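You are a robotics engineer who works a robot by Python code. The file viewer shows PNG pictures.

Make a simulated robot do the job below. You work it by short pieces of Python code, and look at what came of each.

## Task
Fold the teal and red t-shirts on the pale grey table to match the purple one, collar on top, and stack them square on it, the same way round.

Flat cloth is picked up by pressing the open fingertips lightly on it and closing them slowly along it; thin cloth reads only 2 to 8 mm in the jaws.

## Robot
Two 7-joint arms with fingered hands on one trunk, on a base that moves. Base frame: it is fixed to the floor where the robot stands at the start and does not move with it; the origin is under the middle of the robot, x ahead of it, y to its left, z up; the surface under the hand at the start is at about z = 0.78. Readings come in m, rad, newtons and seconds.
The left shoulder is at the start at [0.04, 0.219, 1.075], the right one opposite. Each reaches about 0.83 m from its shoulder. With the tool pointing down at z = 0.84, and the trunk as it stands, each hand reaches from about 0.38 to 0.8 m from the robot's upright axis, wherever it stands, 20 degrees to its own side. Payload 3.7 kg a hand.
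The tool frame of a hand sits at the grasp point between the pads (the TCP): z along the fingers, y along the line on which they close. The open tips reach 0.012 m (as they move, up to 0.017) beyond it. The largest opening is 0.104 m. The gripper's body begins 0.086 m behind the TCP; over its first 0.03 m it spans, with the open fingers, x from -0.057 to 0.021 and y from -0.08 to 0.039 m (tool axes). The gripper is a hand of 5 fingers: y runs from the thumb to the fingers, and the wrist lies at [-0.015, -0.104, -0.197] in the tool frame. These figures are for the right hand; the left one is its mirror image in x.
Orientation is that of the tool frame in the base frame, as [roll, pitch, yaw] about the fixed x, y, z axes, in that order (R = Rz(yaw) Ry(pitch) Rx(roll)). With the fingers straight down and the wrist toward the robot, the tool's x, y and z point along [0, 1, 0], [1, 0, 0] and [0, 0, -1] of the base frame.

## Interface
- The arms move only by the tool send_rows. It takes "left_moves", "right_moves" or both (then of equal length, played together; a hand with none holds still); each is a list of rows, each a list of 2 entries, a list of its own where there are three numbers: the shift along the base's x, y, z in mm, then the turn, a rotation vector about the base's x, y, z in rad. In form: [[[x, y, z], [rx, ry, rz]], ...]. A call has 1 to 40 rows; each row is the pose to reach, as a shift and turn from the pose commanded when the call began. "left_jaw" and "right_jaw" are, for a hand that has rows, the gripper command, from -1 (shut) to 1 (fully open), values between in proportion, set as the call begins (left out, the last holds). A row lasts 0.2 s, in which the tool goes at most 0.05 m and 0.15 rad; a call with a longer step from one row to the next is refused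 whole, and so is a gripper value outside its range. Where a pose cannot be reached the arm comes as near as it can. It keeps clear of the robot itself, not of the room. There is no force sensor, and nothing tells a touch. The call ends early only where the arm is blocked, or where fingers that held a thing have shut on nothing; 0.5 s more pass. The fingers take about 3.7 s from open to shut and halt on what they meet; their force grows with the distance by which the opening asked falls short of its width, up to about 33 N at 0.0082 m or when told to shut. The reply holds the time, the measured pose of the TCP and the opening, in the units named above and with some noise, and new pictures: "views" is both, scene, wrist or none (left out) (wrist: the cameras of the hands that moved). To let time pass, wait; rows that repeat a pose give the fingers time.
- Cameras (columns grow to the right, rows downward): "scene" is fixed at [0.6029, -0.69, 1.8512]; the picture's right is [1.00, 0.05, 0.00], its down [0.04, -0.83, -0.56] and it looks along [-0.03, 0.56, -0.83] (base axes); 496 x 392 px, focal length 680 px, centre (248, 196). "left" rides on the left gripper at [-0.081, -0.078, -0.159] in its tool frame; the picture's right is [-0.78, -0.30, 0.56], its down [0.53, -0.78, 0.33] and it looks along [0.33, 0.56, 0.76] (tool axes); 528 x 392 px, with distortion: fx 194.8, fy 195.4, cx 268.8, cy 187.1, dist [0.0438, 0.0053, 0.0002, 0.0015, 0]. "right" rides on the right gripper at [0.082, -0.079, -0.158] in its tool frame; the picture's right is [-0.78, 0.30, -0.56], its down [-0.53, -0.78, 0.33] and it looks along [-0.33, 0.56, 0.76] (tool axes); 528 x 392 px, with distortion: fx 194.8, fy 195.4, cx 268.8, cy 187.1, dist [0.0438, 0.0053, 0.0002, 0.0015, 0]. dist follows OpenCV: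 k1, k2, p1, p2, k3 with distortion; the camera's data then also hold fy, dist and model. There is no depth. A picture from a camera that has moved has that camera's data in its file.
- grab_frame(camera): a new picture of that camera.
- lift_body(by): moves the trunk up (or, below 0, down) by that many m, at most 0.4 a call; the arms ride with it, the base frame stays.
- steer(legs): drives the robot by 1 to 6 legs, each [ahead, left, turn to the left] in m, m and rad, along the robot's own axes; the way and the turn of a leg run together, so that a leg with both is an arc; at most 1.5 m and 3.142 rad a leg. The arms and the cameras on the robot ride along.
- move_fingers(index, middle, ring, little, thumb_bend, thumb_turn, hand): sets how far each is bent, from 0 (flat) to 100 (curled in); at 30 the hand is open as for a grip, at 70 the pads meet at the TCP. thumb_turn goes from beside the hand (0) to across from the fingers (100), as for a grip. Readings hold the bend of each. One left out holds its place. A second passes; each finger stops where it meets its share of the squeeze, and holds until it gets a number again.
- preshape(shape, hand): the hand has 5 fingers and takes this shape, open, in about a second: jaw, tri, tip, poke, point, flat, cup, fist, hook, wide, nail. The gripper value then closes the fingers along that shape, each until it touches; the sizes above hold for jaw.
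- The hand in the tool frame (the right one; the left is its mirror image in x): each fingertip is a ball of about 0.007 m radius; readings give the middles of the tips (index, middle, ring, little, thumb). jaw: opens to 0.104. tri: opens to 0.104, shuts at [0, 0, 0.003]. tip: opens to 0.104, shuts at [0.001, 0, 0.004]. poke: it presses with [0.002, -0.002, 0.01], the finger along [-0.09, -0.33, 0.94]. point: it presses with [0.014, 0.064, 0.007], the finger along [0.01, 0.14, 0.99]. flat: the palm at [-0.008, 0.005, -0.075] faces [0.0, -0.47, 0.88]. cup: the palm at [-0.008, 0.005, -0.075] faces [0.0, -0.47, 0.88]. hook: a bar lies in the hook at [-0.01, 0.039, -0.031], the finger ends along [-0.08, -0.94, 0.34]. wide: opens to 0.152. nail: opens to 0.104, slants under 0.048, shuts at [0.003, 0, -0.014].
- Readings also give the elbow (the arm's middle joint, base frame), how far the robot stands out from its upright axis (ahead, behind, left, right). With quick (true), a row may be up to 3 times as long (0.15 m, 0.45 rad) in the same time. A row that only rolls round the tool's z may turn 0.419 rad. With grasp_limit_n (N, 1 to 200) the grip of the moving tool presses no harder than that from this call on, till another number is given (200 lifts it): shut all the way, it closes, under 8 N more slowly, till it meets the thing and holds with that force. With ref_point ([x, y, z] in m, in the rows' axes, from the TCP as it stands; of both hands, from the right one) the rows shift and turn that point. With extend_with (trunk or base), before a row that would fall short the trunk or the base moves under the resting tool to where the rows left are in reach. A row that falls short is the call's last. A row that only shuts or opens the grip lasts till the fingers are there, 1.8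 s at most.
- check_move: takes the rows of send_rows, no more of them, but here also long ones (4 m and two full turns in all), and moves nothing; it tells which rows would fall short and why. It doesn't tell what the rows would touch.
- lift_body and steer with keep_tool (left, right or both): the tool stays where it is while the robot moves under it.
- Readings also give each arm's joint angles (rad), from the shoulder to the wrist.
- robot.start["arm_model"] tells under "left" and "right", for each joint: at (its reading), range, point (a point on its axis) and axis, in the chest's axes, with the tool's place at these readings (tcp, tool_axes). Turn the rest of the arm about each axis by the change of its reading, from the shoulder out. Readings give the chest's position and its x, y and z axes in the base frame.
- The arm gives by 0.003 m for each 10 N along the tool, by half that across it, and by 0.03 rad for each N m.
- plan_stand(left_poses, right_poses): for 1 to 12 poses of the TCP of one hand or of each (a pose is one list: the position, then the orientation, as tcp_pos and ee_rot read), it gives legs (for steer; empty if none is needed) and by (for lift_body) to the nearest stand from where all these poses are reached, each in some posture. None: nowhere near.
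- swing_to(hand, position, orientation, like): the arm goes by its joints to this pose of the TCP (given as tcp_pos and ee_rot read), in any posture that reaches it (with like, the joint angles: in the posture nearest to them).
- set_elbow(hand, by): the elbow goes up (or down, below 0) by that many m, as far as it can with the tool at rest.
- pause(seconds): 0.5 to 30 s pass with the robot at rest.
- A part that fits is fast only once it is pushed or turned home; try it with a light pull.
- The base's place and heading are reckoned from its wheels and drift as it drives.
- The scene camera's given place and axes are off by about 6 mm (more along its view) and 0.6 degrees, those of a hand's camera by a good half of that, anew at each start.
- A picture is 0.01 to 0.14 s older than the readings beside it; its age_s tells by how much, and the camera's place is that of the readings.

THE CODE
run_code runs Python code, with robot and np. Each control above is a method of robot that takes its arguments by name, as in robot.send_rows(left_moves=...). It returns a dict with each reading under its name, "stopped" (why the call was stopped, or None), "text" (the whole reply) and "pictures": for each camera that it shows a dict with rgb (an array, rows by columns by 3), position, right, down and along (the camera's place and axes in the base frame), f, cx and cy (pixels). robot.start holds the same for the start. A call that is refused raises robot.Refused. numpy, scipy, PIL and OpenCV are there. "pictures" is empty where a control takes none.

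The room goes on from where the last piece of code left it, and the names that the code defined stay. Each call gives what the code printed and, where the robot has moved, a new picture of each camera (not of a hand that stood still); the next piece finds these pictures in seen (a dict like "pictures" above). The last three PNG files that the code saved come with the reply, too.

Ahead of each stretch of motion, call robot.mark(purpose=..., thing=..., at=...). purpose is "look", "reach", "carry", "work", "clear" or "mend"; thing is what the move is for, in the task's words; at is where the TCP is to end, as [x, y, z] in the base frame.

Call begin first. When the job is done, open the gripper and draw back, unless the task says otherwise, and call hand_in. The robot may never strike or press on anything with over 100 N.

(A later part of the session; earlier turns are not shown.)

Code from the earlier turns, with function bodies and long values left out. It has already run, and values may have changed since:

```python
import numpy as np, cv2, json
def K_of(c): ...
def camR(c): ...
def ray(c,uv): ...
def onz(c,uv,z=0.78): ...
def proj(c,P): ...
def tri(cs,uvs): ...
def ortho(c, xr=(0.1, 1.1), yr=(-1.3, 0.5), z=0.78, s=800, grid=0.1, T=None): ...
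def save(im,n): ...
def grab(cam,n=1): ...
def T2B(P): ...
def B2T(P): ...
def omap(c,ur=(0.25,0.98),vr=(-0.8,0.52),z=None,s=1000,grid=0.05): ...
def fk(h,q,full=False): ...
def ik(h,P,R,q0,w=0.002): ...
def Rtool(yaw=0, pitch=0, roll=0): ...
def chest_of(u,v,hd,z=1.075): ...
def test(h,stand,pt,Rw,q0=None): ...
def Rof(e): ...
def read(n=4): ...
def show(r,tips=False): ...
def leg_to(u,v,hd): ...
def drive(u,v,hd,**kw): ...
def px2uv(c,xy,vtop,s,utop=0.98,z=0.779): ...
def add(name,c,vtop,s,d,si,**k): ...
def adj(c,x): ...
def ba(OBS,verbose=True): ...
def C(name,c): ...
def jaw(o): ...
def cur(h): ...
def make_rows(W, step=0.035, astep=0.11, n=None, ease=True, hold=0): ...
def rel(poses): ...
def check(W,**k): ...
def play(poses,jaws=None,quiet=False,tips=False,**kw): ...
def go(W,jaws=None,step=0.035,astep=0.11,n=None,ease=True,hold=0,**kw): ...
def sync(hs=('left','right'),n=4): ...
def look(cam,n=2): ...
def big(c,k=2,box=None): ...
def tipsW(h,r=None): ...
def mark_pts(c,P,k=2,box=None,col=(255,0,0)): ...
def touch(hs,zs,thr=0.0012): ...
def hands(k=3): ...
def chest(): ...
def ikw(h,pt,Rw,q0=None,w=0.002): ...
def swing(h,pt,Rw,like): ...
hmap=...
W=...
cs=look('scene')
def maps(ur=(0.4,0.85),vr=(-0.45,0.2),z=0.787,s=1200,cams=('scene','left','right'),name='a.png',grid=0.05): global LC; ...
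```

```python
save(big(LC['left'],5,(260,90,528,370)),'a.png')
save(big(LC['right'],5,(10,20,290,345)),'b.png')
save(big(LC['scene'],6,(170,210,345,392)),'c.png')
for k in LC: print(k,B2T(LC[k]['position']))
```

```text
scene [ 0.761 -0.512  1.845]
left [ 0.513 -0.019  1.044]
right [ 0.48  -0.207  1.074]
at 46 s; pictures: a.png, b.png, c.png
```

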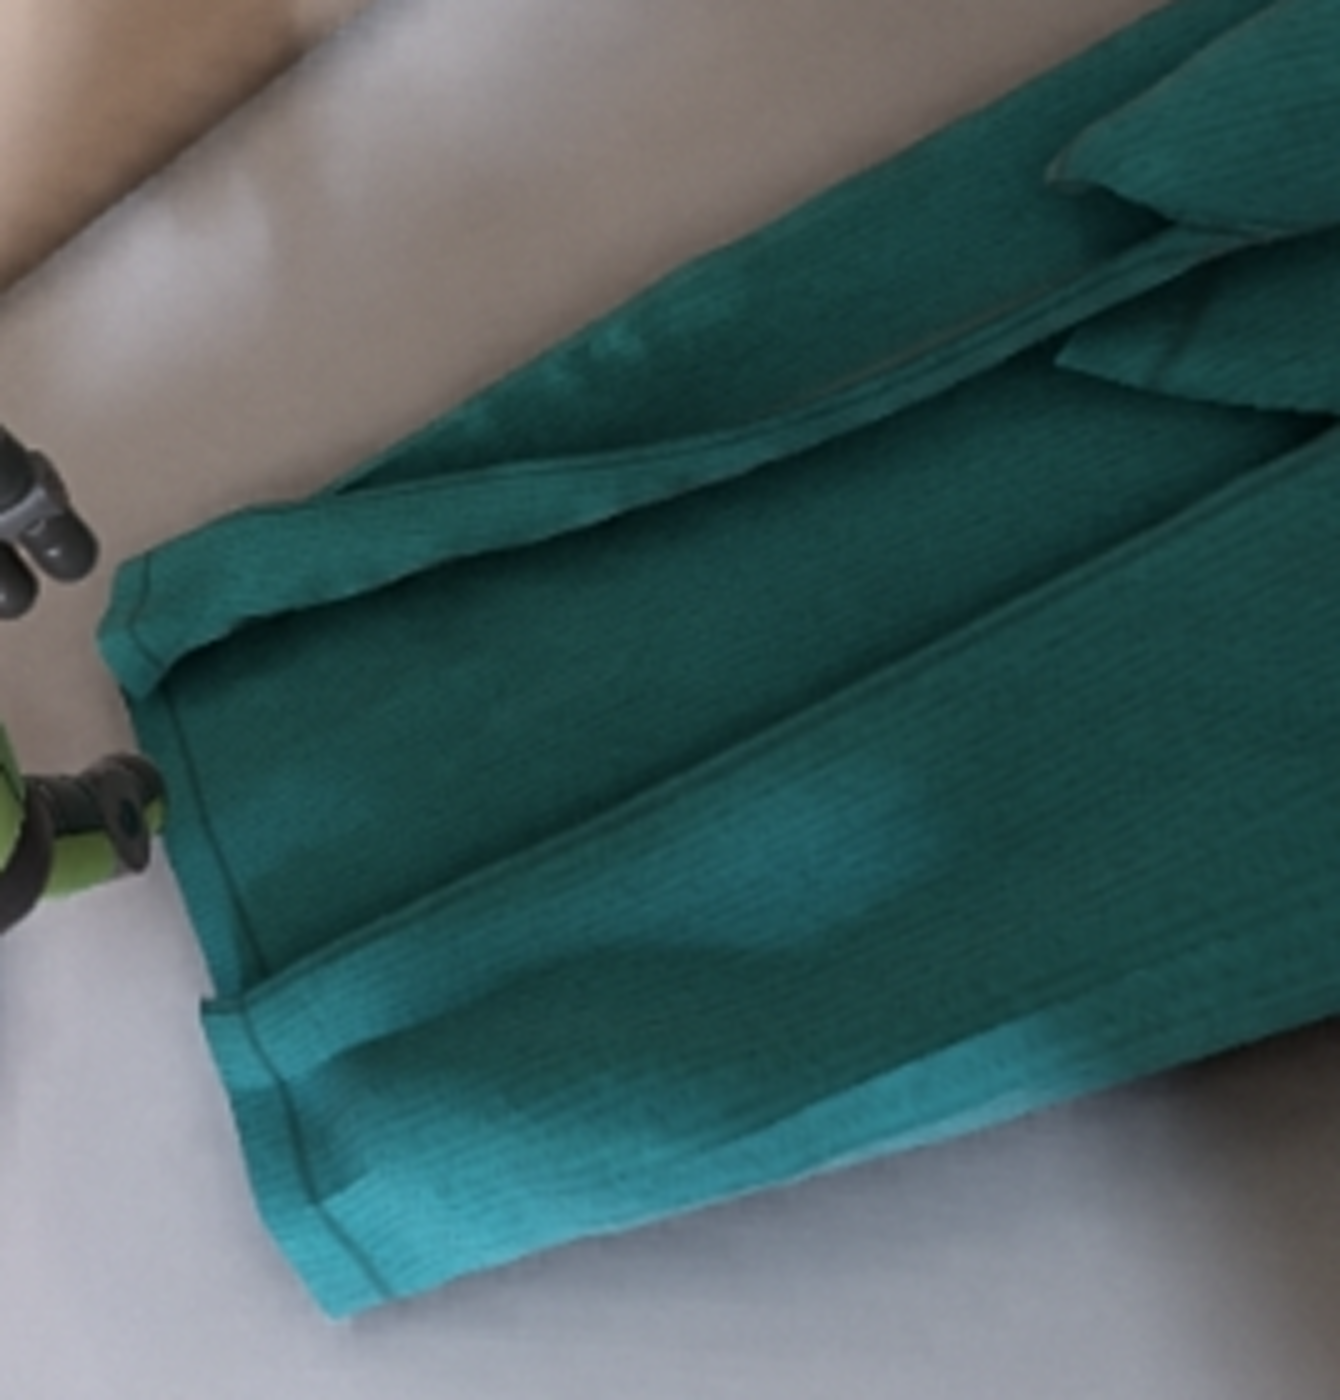

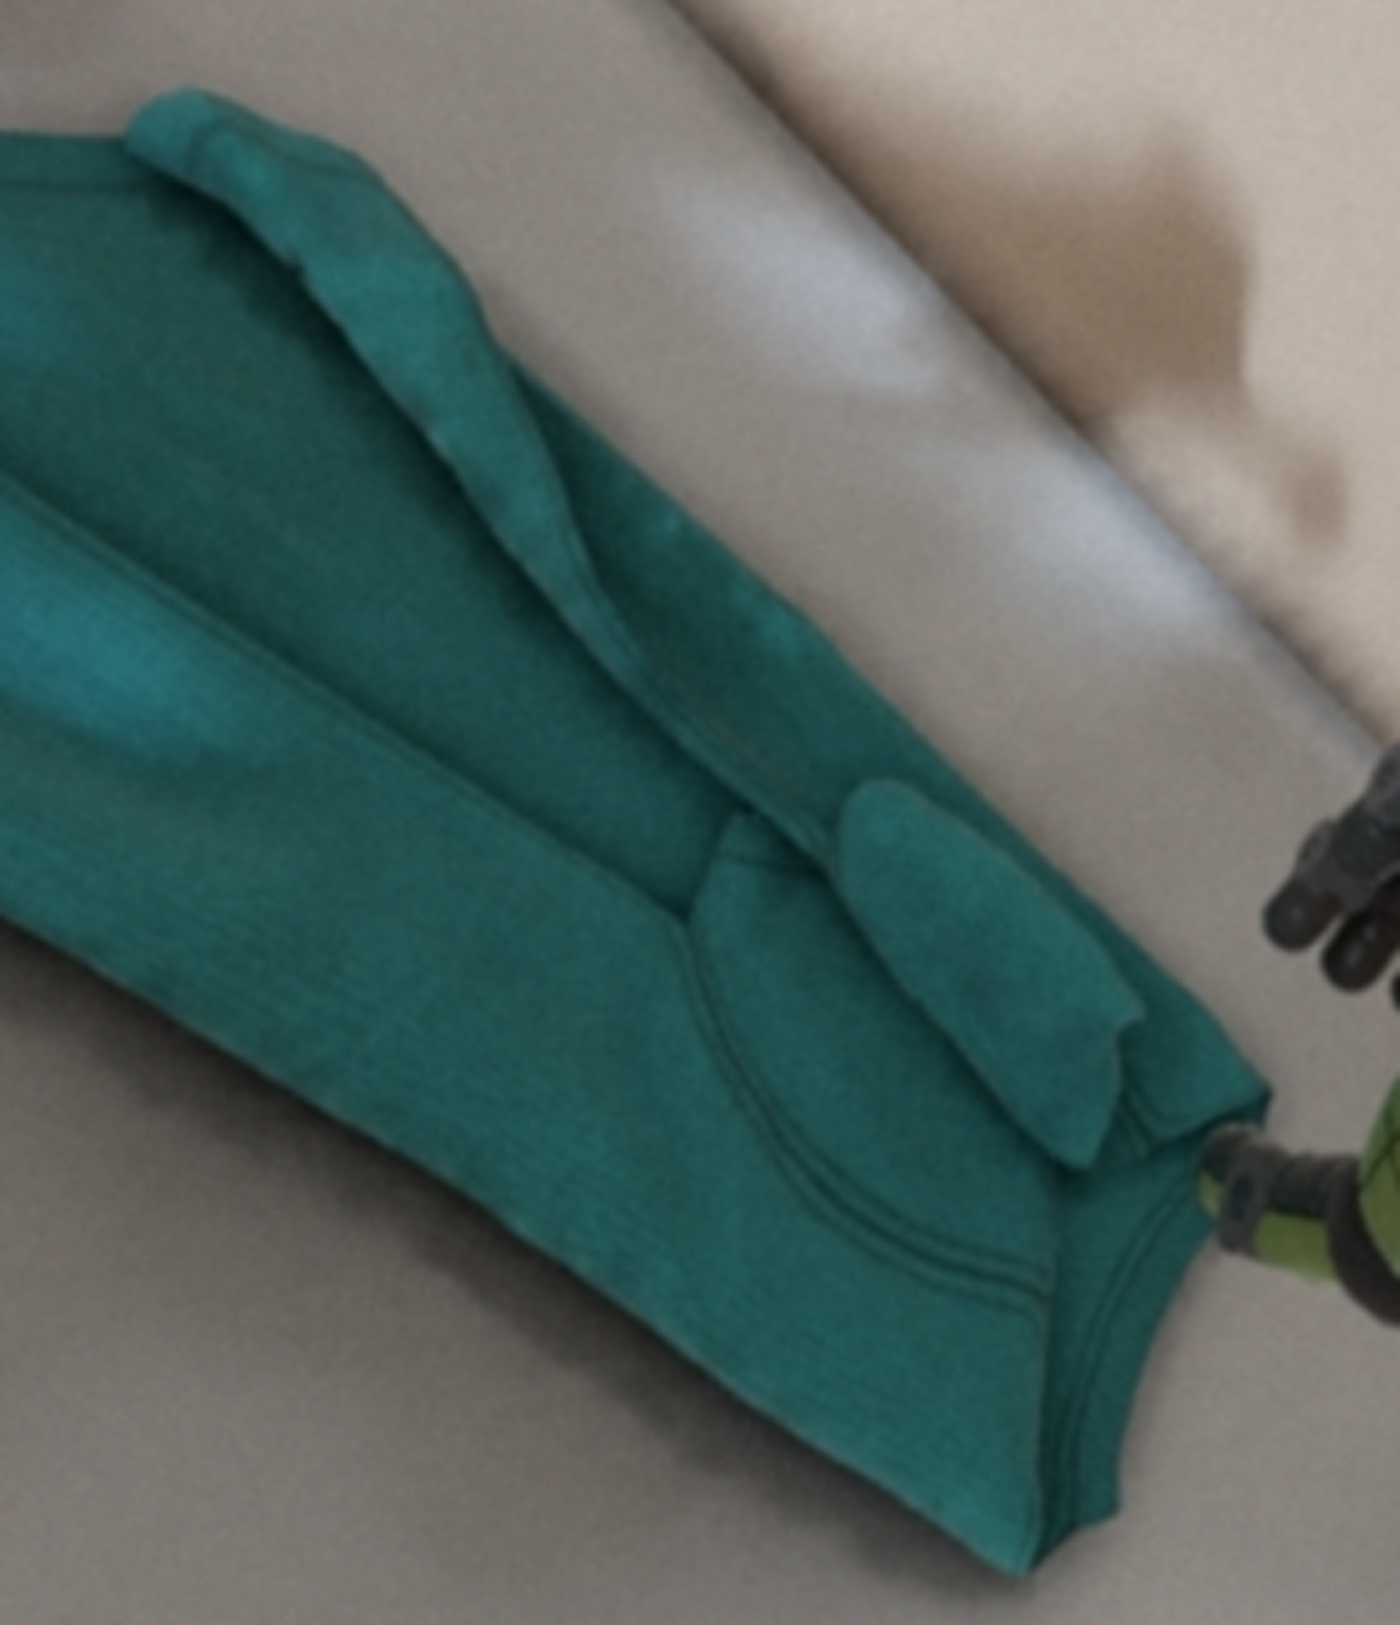

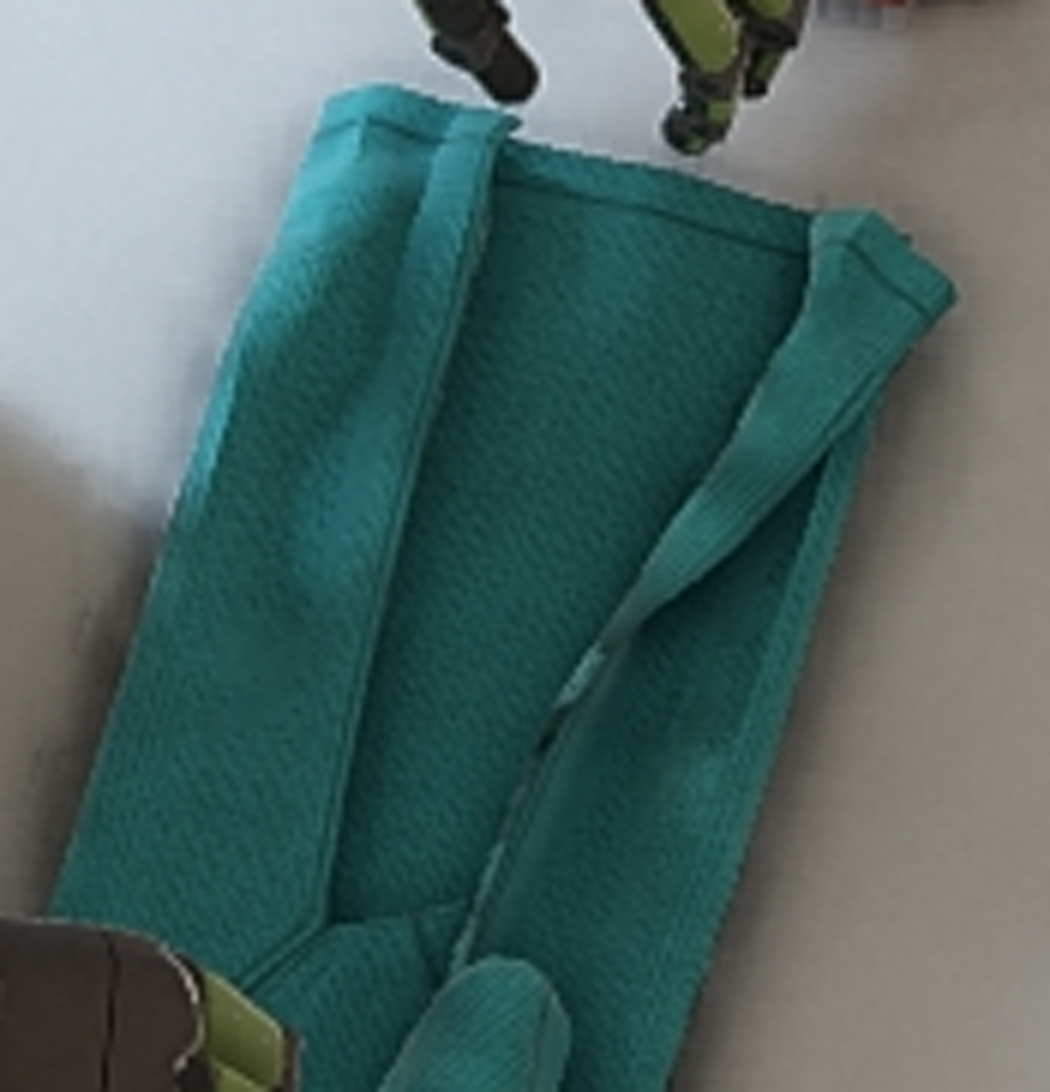

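```python
def bp(xy,k,box): return (box[0]+(xy[0]+0.5)/k-0.5,box[1]+(xy[1]+0.5)/k-0.5)
S=lambda p:(LC['scene'],bp(p,6,(170,210))); L=lambda p:(LC['left'],bp(p,5,(260,90))); Rr=lambda p:(LC['right'],bp(p,5,(10,20)))
def tr(n,*o):
    P,e=tri([a for a,b in o],[b for a,b in o]); print(n,B2T(P),np.round(np.array(e)*1000,1)); return B2T(P)
tr('hem corner',S((957,296)),L((117,566)),Rr((200,88)))
tr('curl top',S((875,212)),L((98,637)),Rr((128,130)))
tr('curl apex',S((815,215)),L((143,700)))
tr('sleeve low',S((500,958)),L((1050,178)),Rr((880,780)))
tr('near hem corner',S((520,122)),L((203,1000)))
tr('near sleeve low',L((1057,360)),Rr((735,815)))
tr('armpit near',S((330,920)),Rr((688,922)))
tr('hem fold near',S((325,100)),L((340,1320)))
for z in (0.80,0.815,0.83): print(z,[B2T(onz(LC['right'],bp(p,5,(10,20)),z)) for p in [(1140,1010),(1085,1165),(1020,880),(1270,1095),(1020,1578)]])
```

```text
hem corner [0.711 0.095 0.797] [14.8  7.8 21.7]
curl top [0.69  0.108 0.79 ] [ 2.5  9.2 11.4]
curl apex [0.675 0.102 0.785] [1.8 1.8]
sleeve low [ 0.662 -0.148  0.81 ] [6.5 5.4 4.3]
near hem corner [0.583 0.103 0.796] [0.8 0.8]
near sleeve low [ 0.64  -0.127  0.785] [1. 1.]
armpit near [ 0.608 -0.146  0.786] [1.2 1.2]
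hem fold near [0.522 0.1   0.782] [0.3 0.3]
0.8 [array([ 0.677, -0.259,  0.8  ]), array([ 0.623, -0.274,  0.8  ]), array([ 0.683, -0.2  ,  0.8  ]), array([ 0.688, -0.315,  0.8  ]), array([ 0.538, -0.317,  0.8  ])]
0.815 [array([ 0.666, -0.256,  0.815]), array([ 0.615, -0.27 ,  0.815]), array([ 0.672, -0.2  ,  0.815]), array([ 0.677, -0.309,  0.815]), array([ 0.535, -0.311,  0.815])]
0.83 [array([ 0.655, -0.253,  0.83 ]), array([ 0.607, -0.266,  0.83 ]), array([ 0.661, -0.201,  0.83 ]), array([ 0.665, -0.303,  0.83 ]), array([ 0.532, -0.305,  0.83 ])]
at 46 s; pictures: none, as the robot has not moved
```

```python
robot.mark(purpose='mend',thing='teal t-shirt: turned-back edge of the far flap',at=T2B([0.68,-0.21,0.815]).tolist())
W={'left':[((0.70,0.066,0.865),Rtool(0,-15)),((0.716,0.07,0.832),Rtool(0,-25))],'right':[((0.665,-0.225,0.885),Rtool(5,-15)),((0.682,-0.21,0.85),Rtool(0,-25))]}
c=check(W,step=0.03)
r=go(W,jaws={'left':0.04,'right':0.05},step=0.03)
hmap(0.805); hands()
```

```text
8 rows: every row is in reach
left fingertips at the last pose, as now bent (base frame): [[0.728, -0.129, 0.818], [0.733, -0.112, 0.818], [0.738, -0.097, 0.821], [0.749, -0.084, 0.831], [0.686, -0.111, 0.84]]
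right fingertips at the last pose, as now bent (base frame): [[0.626, -0.378, 0.836], [0.622, -0.395, 0.836], [0.62, -0.411, 0.839], [0.622, -0.428, 0.851], [0.58, -0.372, 0.858]]
t 47.9 stopped None
  left T [0.7159 0.0702 0.8318] err mm [-0.1  0.2 -0.2] rot err [-0.     0.001  0.   ] open 0.0396 q [ 1.34  0.32 -1.12  1.    1.06 -1.58  0.57]
  right T [ 0.6817 -0.2089  0.8496] err mm [-0.3  1.1 -0.4] rot err [ 0.    -0.001  0.   ] open 0.0482 q [ 1.4   0.44 -1.25  1.24  1.19 -1.59  0.74]
  base T [ 0.113 -0.072] -0.2 chest z 1.0743
at 48 s; pictures: scene, right, left, hmap.png, hands.png
```

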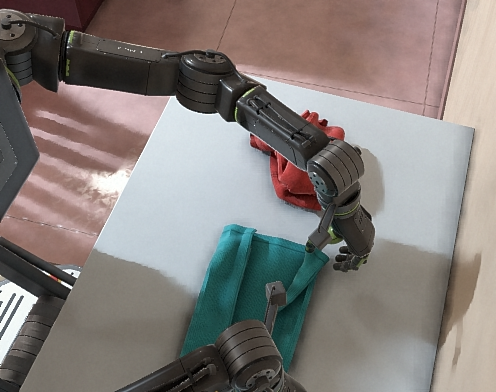

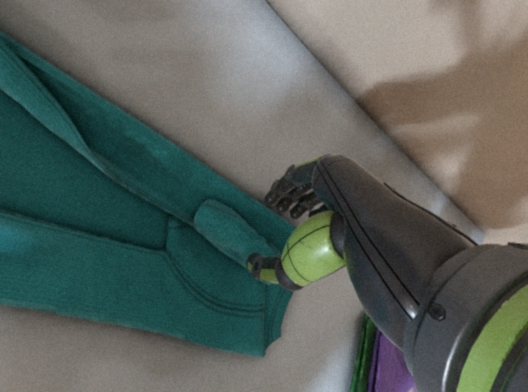

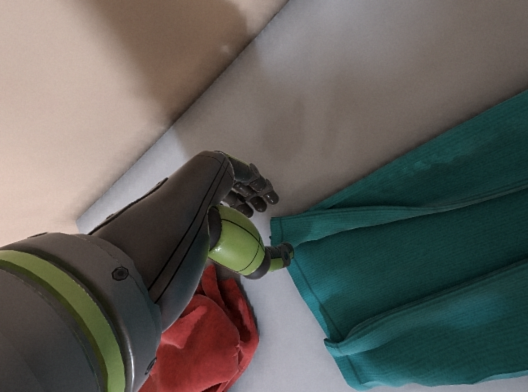

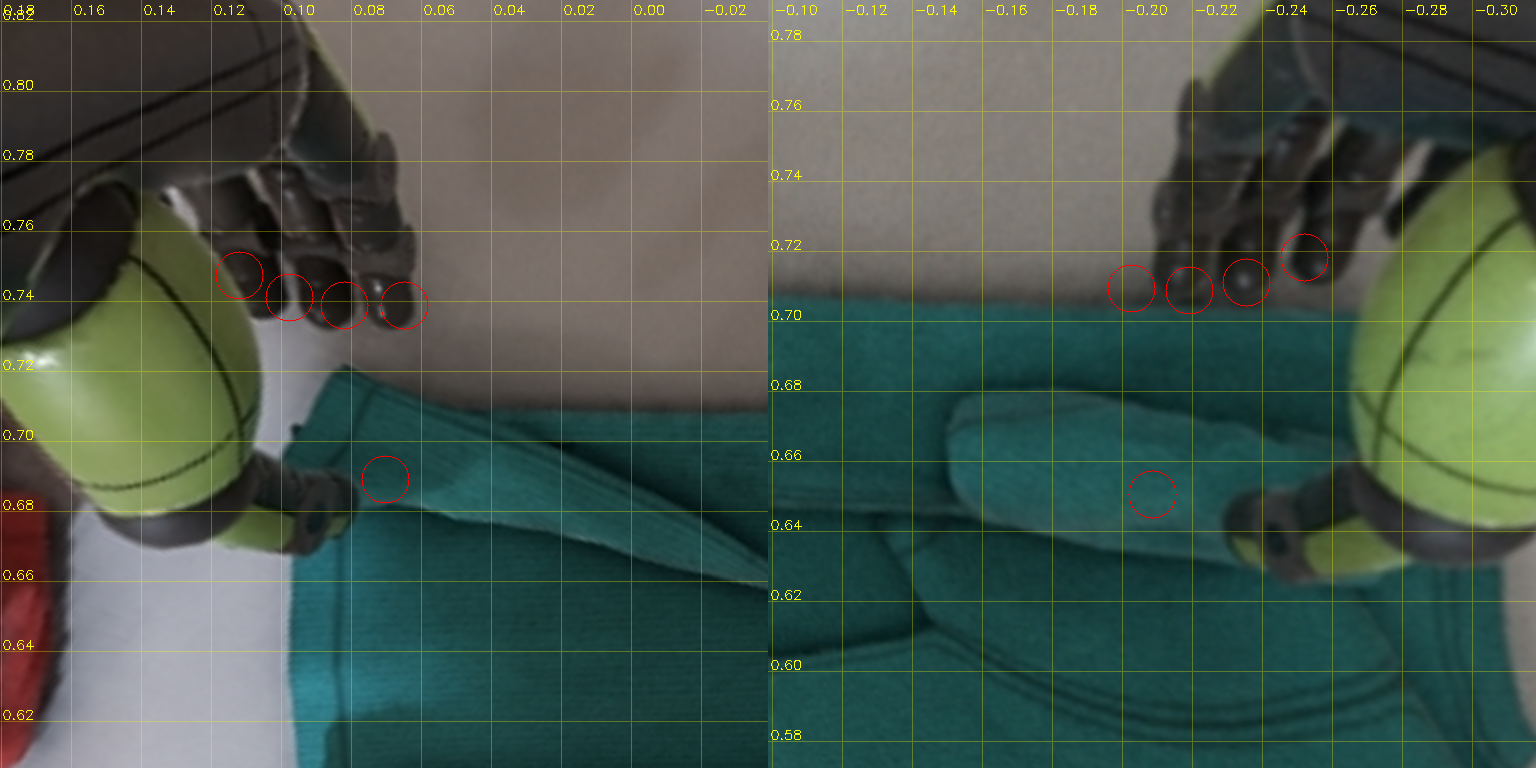

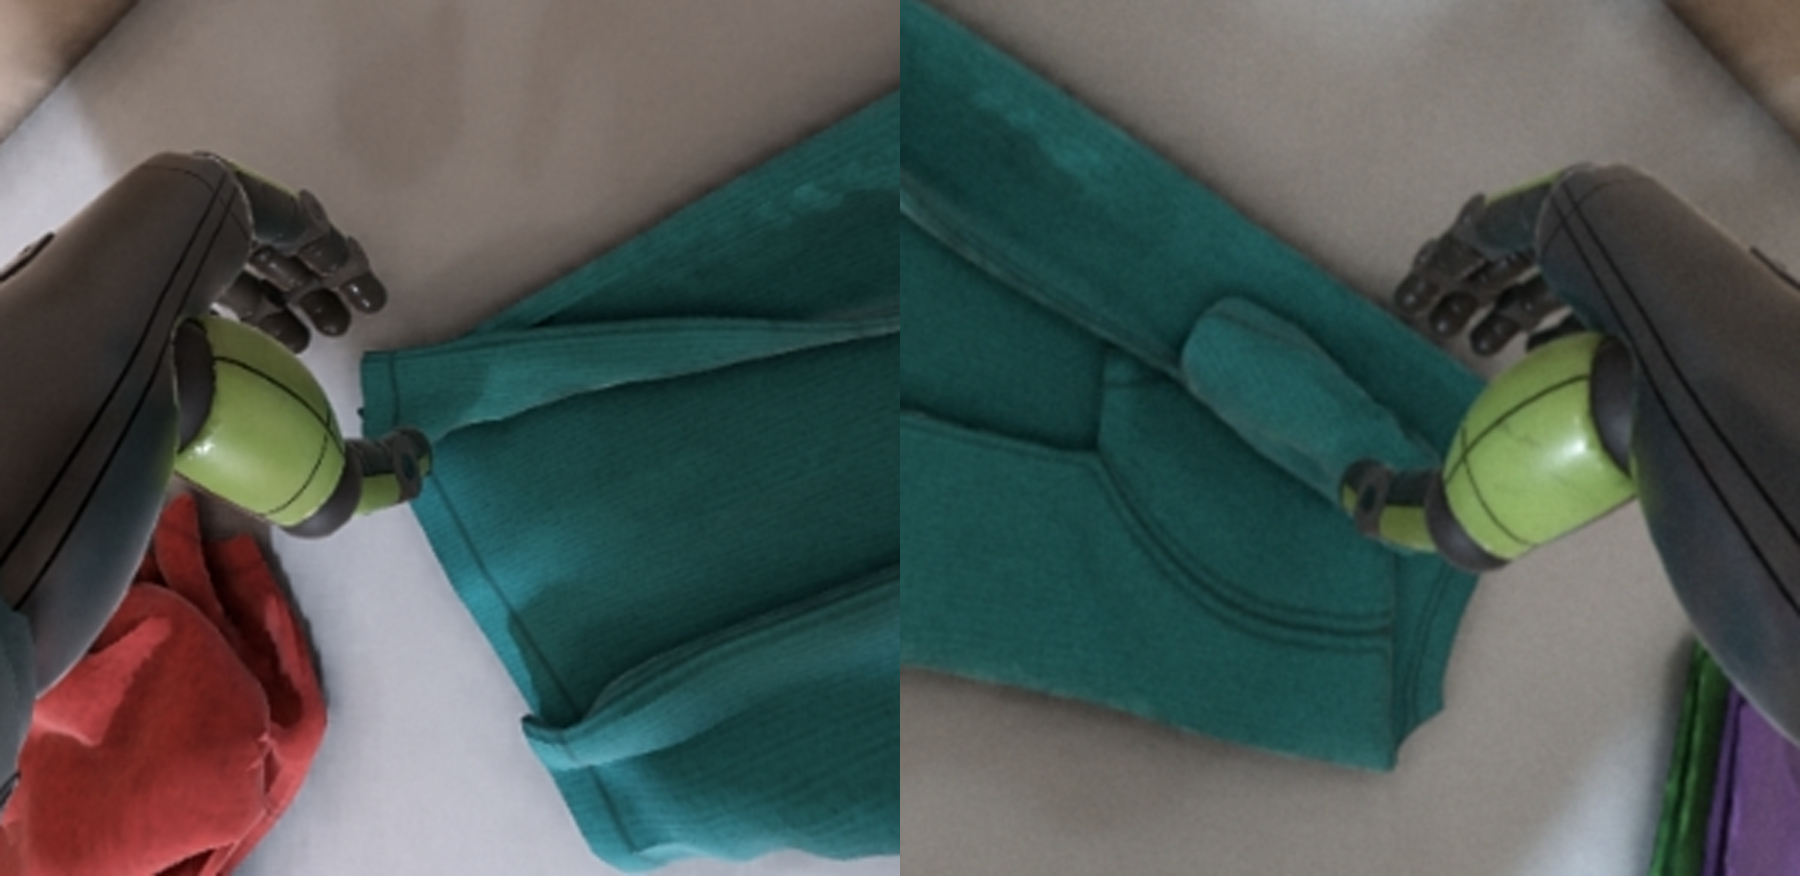

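```python
l2=look('left',2); r2=look('right',4)
L2=lambda p:(l2,bp(p,3,(150,100))); R2=lambda p:(r2,bp((p[0]-900,p[1]),3,(100,100)))
tr('hem corner',L((117,566)),L2((362,352)))
tr('near hem corner',L((203,1000)),L2((522,718)))
tr('sleeve low',Rr((865,785)),R2((1212,303)))
tr('near sleeve low',Rr((735,815)),R2((1105,352)))
tr('armpit near',Rr((688,922)),R2((1100,452)))
tr('shoulder fold near',Rr((1022,1578)),R2((1393,770)))
tr('neck near',Rr((1118,1512)),R2((1443,708)))
save(big(r2,6,(180,170,310,290)),'a.png')
```

```text
hem corner [0.723 0.091 0.79 ] [1.5 1.5]
near hem corner [0.584 0.104 0.795] [0.1 0.1]
sleeve low [ 0.671 -0.148  0.8  ] [3.4 3.4]
near sleeve low [ 0.639 -0.13   0.79 ] [1.1 1.1]
armpit near [ 0.608 -0.147  0.789] [1.6 1.6]
shoulder fold near [ 0.542 -0.324  0.788] [1.7 1.7]
neck near [ 0.567 -0.342  0.78 ] [0.7 0.7]
at 48 s; pictures: a.png
```

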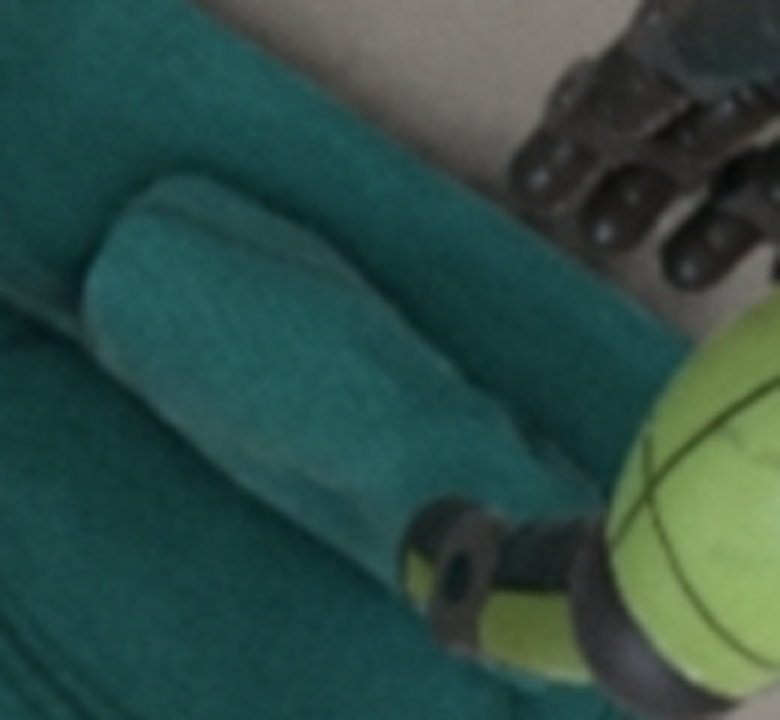

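```python
r=go({'left':[((0.718,0.074,0.801),None)],'right':[((0.673,-0.212,0.814),None)]},jaws={'left':0.03,'right':0.04},n=3,hold=1)
r=go({'left':[((0.708,0.074,0.803),None)],'right':[((0.663,-0.212,0.815),None)]},jaws={'left':0,'right':0},n=6,ease=False,hold=2,tips=True)
hands()
```

```text
t 49.3 stopped None
  left T [0.718  0.0736 0.8007] err mm [ 0.  -0.4 -0.3] rot err [0.001 0.001 0.   ] open 0.0284 q [ 1.3   0.32 -1.15  0.97  1.06 -1.51  0.56]
  right T [ 0.6732 -0.2107  0.8135] err mm [ 0.2  1.3 -0.5] rot err [ 0.002 -0.001 -0.001] open 0.0396 q [ 1.32  0.46 -1.26  1.28  1.16 -1.54  0.76]
  base T [ 0.113 -0.072] -0.2 chest z 1.0748
t 51.4 stopped None
  left T [0.7084 0.0741 0.8024] err mm [ 0.4  0.1 -0.6] rot err [0.001 0.001 0.   ] open 0.0 q [ 1.29  0.35 -1.15  1.04  1.06 -1.53  0.6 ]
     bend [64.0, 73.0, 72.0, 72.0, 70.0, 100.0] tips [[-0.008, 0.0075, 0.0064], [0.0106, -0.0032, 0.0018], [0.0275, 0.0, 0.0009], [0.0428, 0.0021, -0.0118], [-0.0022, -0.0033, 0.0031]]
  right T [ 0.6629 -0.2113  0.8148] err mm [-0.1  0.7 -0.2] rot err [ 0.002 -0.001 -0.001] open 0.0 q [ 1.32  0.48 -1.26  1.34  1.16 -1.55  0.8 ]
     bend [70.0, 71.0, 72.0, 72.0, 70.0, 100.0] tips [[0.0052, 0.0017, 0.0041], [-0.0112, 0.0022, 0.0042], [-0.0285, -0.0003, 0.0004], [-0.043, 0.0017, -0.0115], [-0.001, -0.0123, 0.0039]]
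  base T [ 0.113 -0.072] -0.2 chest z 1.0748
at 52 s; pictures: scene, right, left, hands.png
```

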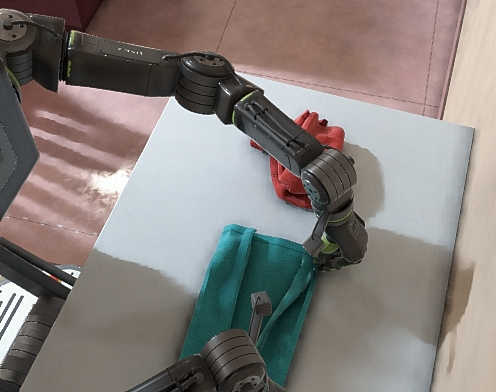

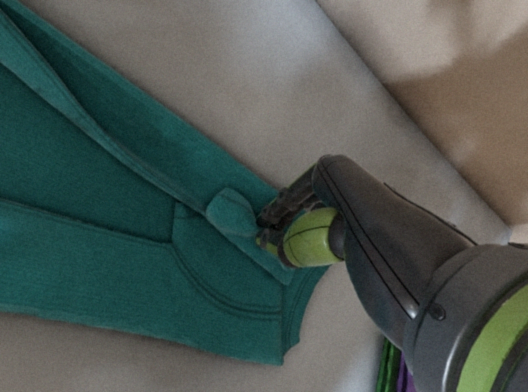

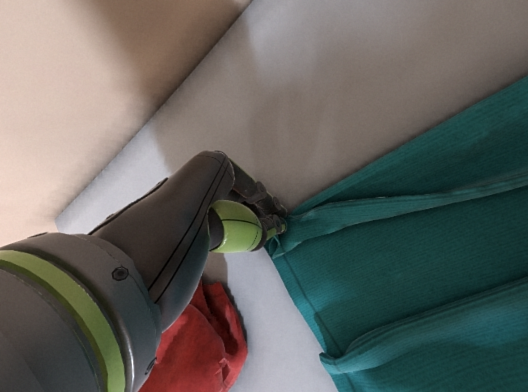

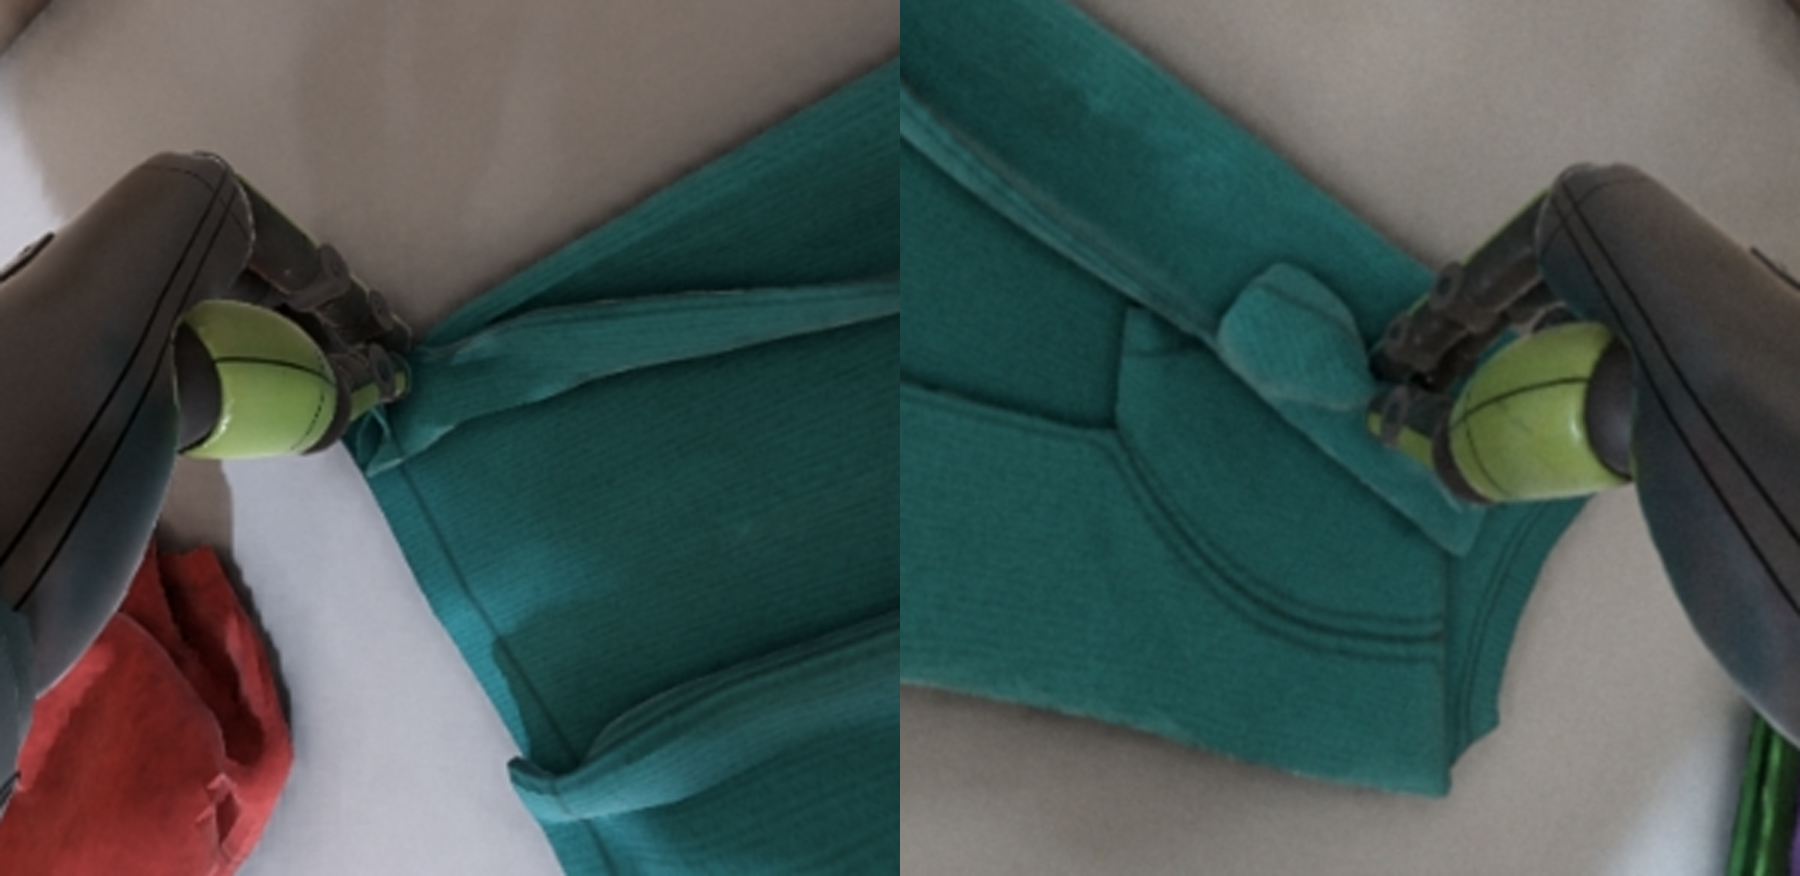

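```python
W={'left':[((0.708,0.076,0.82),Rtool(0,-15)),((0.716,0.078,0.838),Rtool(0,0))],'right':[((0.685,-0.215,0.865),Rtool(0,-15)),((0.745,-0.22,0.905),Rtool(0,0))]}
r=go(W,step=0.022)
hands(); maps()
```

```text
t 53.9 stopped None
  left T [0.7164 0.0779 0.8377] err mm [ 0.4 -0.1 -0.3] rot err [ 0.     0.004 -0.003] open 0.0 q [ 1.22  0.58 -1.17  1.55  0.78 -1.34  0.89]
  right T [ 0.7448 -0.2194  0.9044] err mm [-0.2  0.6 -0.6] rot err [-0.     0.001  0.   ] open 0.0 q [ 1.43  0.53 -1.24  1.41  0.92 -1.36  0.84]
  base T [ 0.113 -0.072] -0.2 chest z 1.0748
at 54 s; pictures: scene, right, left, hands.png, a.png
```

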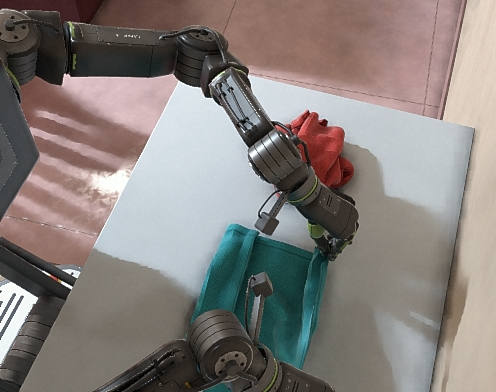

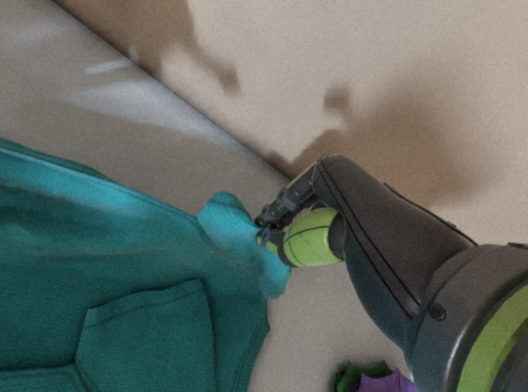

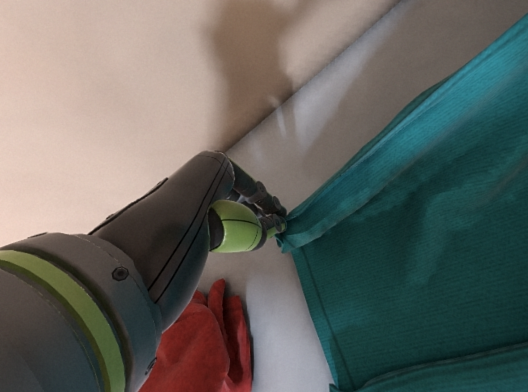

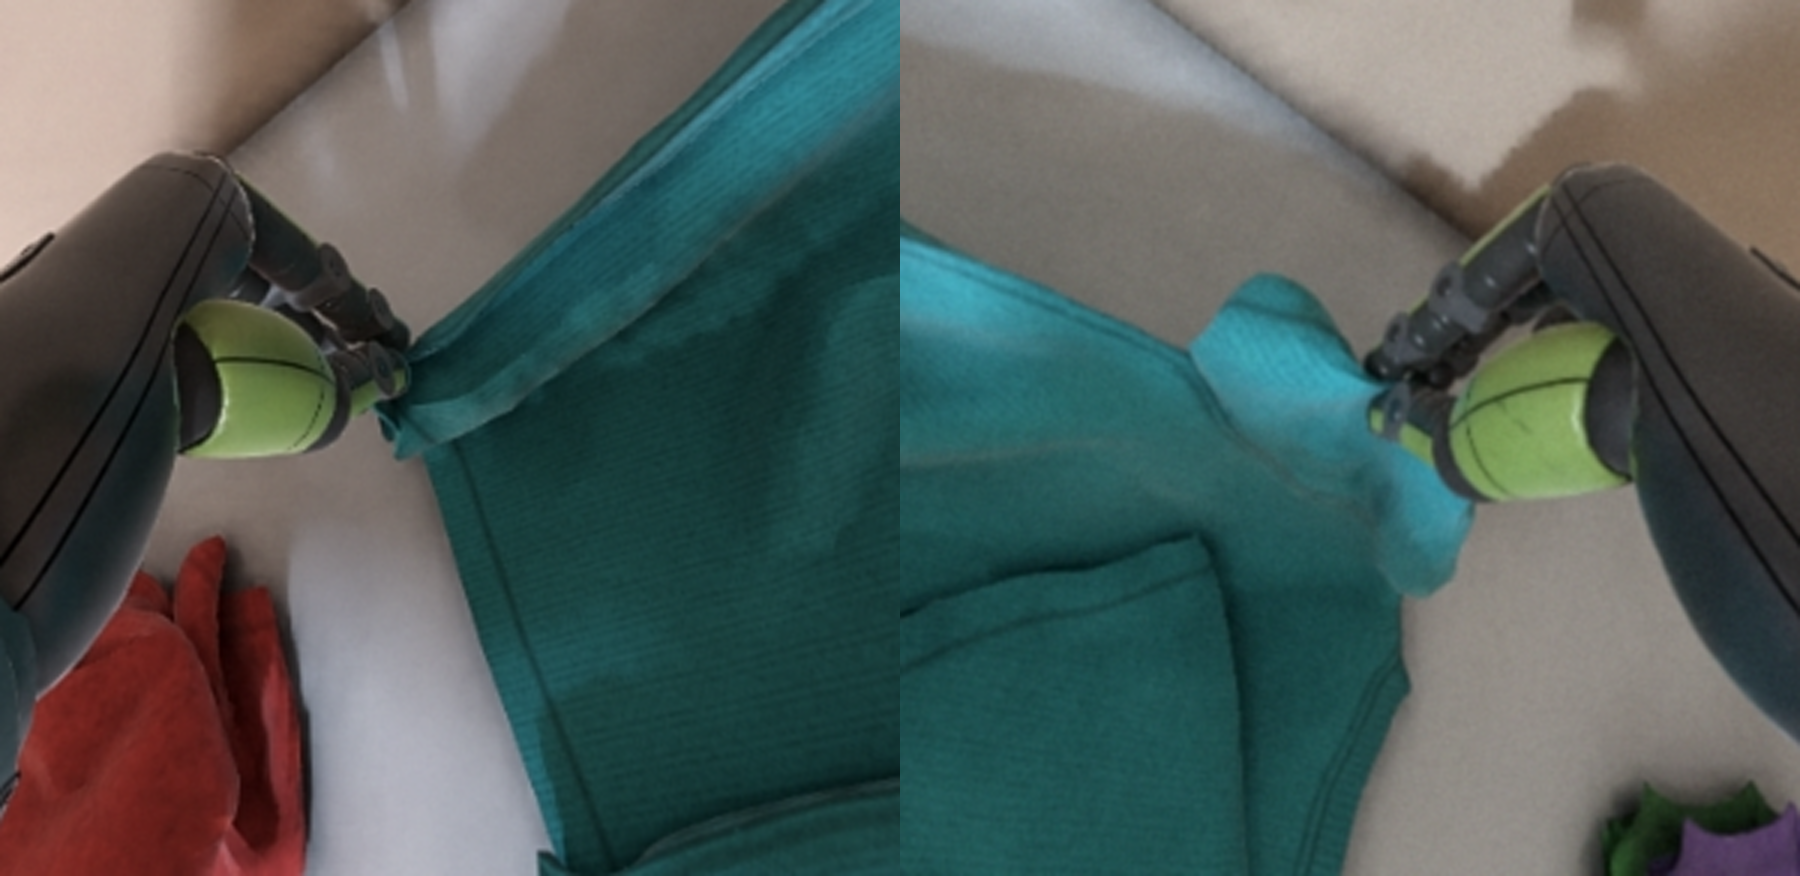

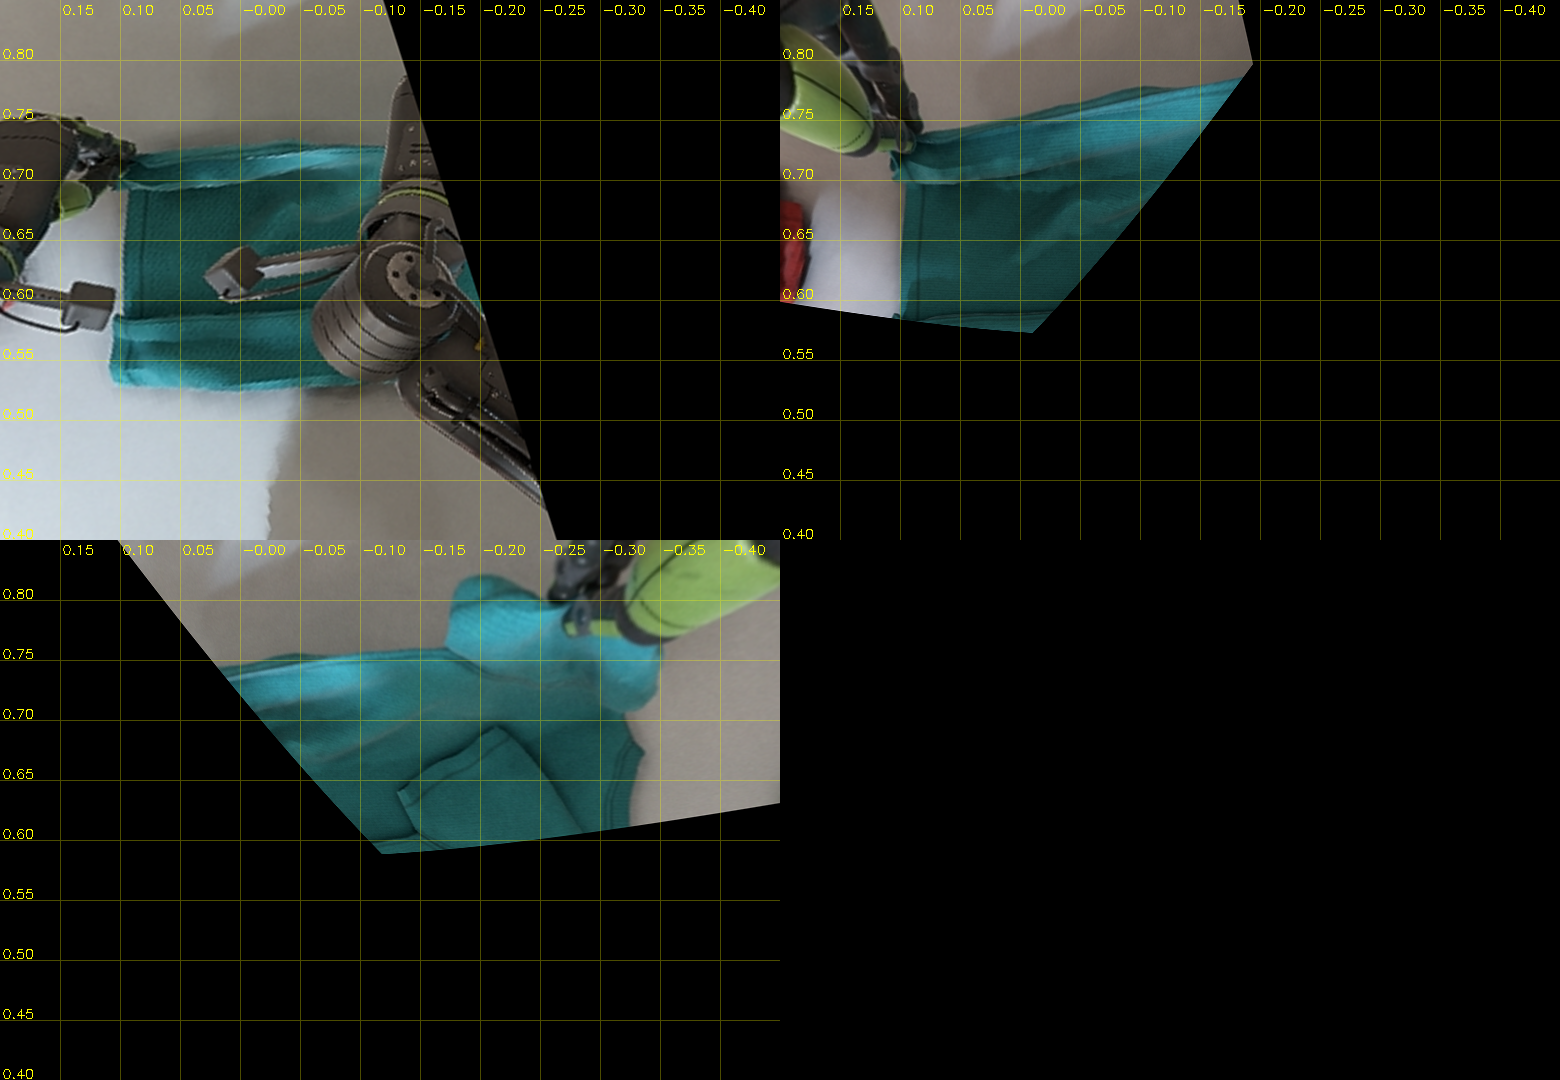

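```python
W={'left':[((0.722,0.076,0.818),Rtool(0,-20))],'right':[((0.715,-0.221,0.903),Rtool(0,10))]}
r=go(W,jaws={'left':0.05},n=8)
hands(); maps()
```

```text
t 56.2 stopped None
  left T [0.7221 0.0757 0.8173] err mm [ 0.1 -0.3 -0.7] rot err [ 0.002 -0.    -0.001] open 0.0502 q [ 1.3   0.38 -1.15  1.09  1.02 -1.48  0.63]
  right T [ 0.715  -0.2205  0.9026] err mm [ 0.   0.5 -0.4] rot err [-0.     0.002  0.   ] open 0.0 q [ 1.35  0.66 -1.25  1.72  0.73 -1.33  1.04]
  base T [ 0.113 -0.072] -0.2 chest z 1.0748
at 56 s; pictures: scene, right, left, hands.png, a.png
```

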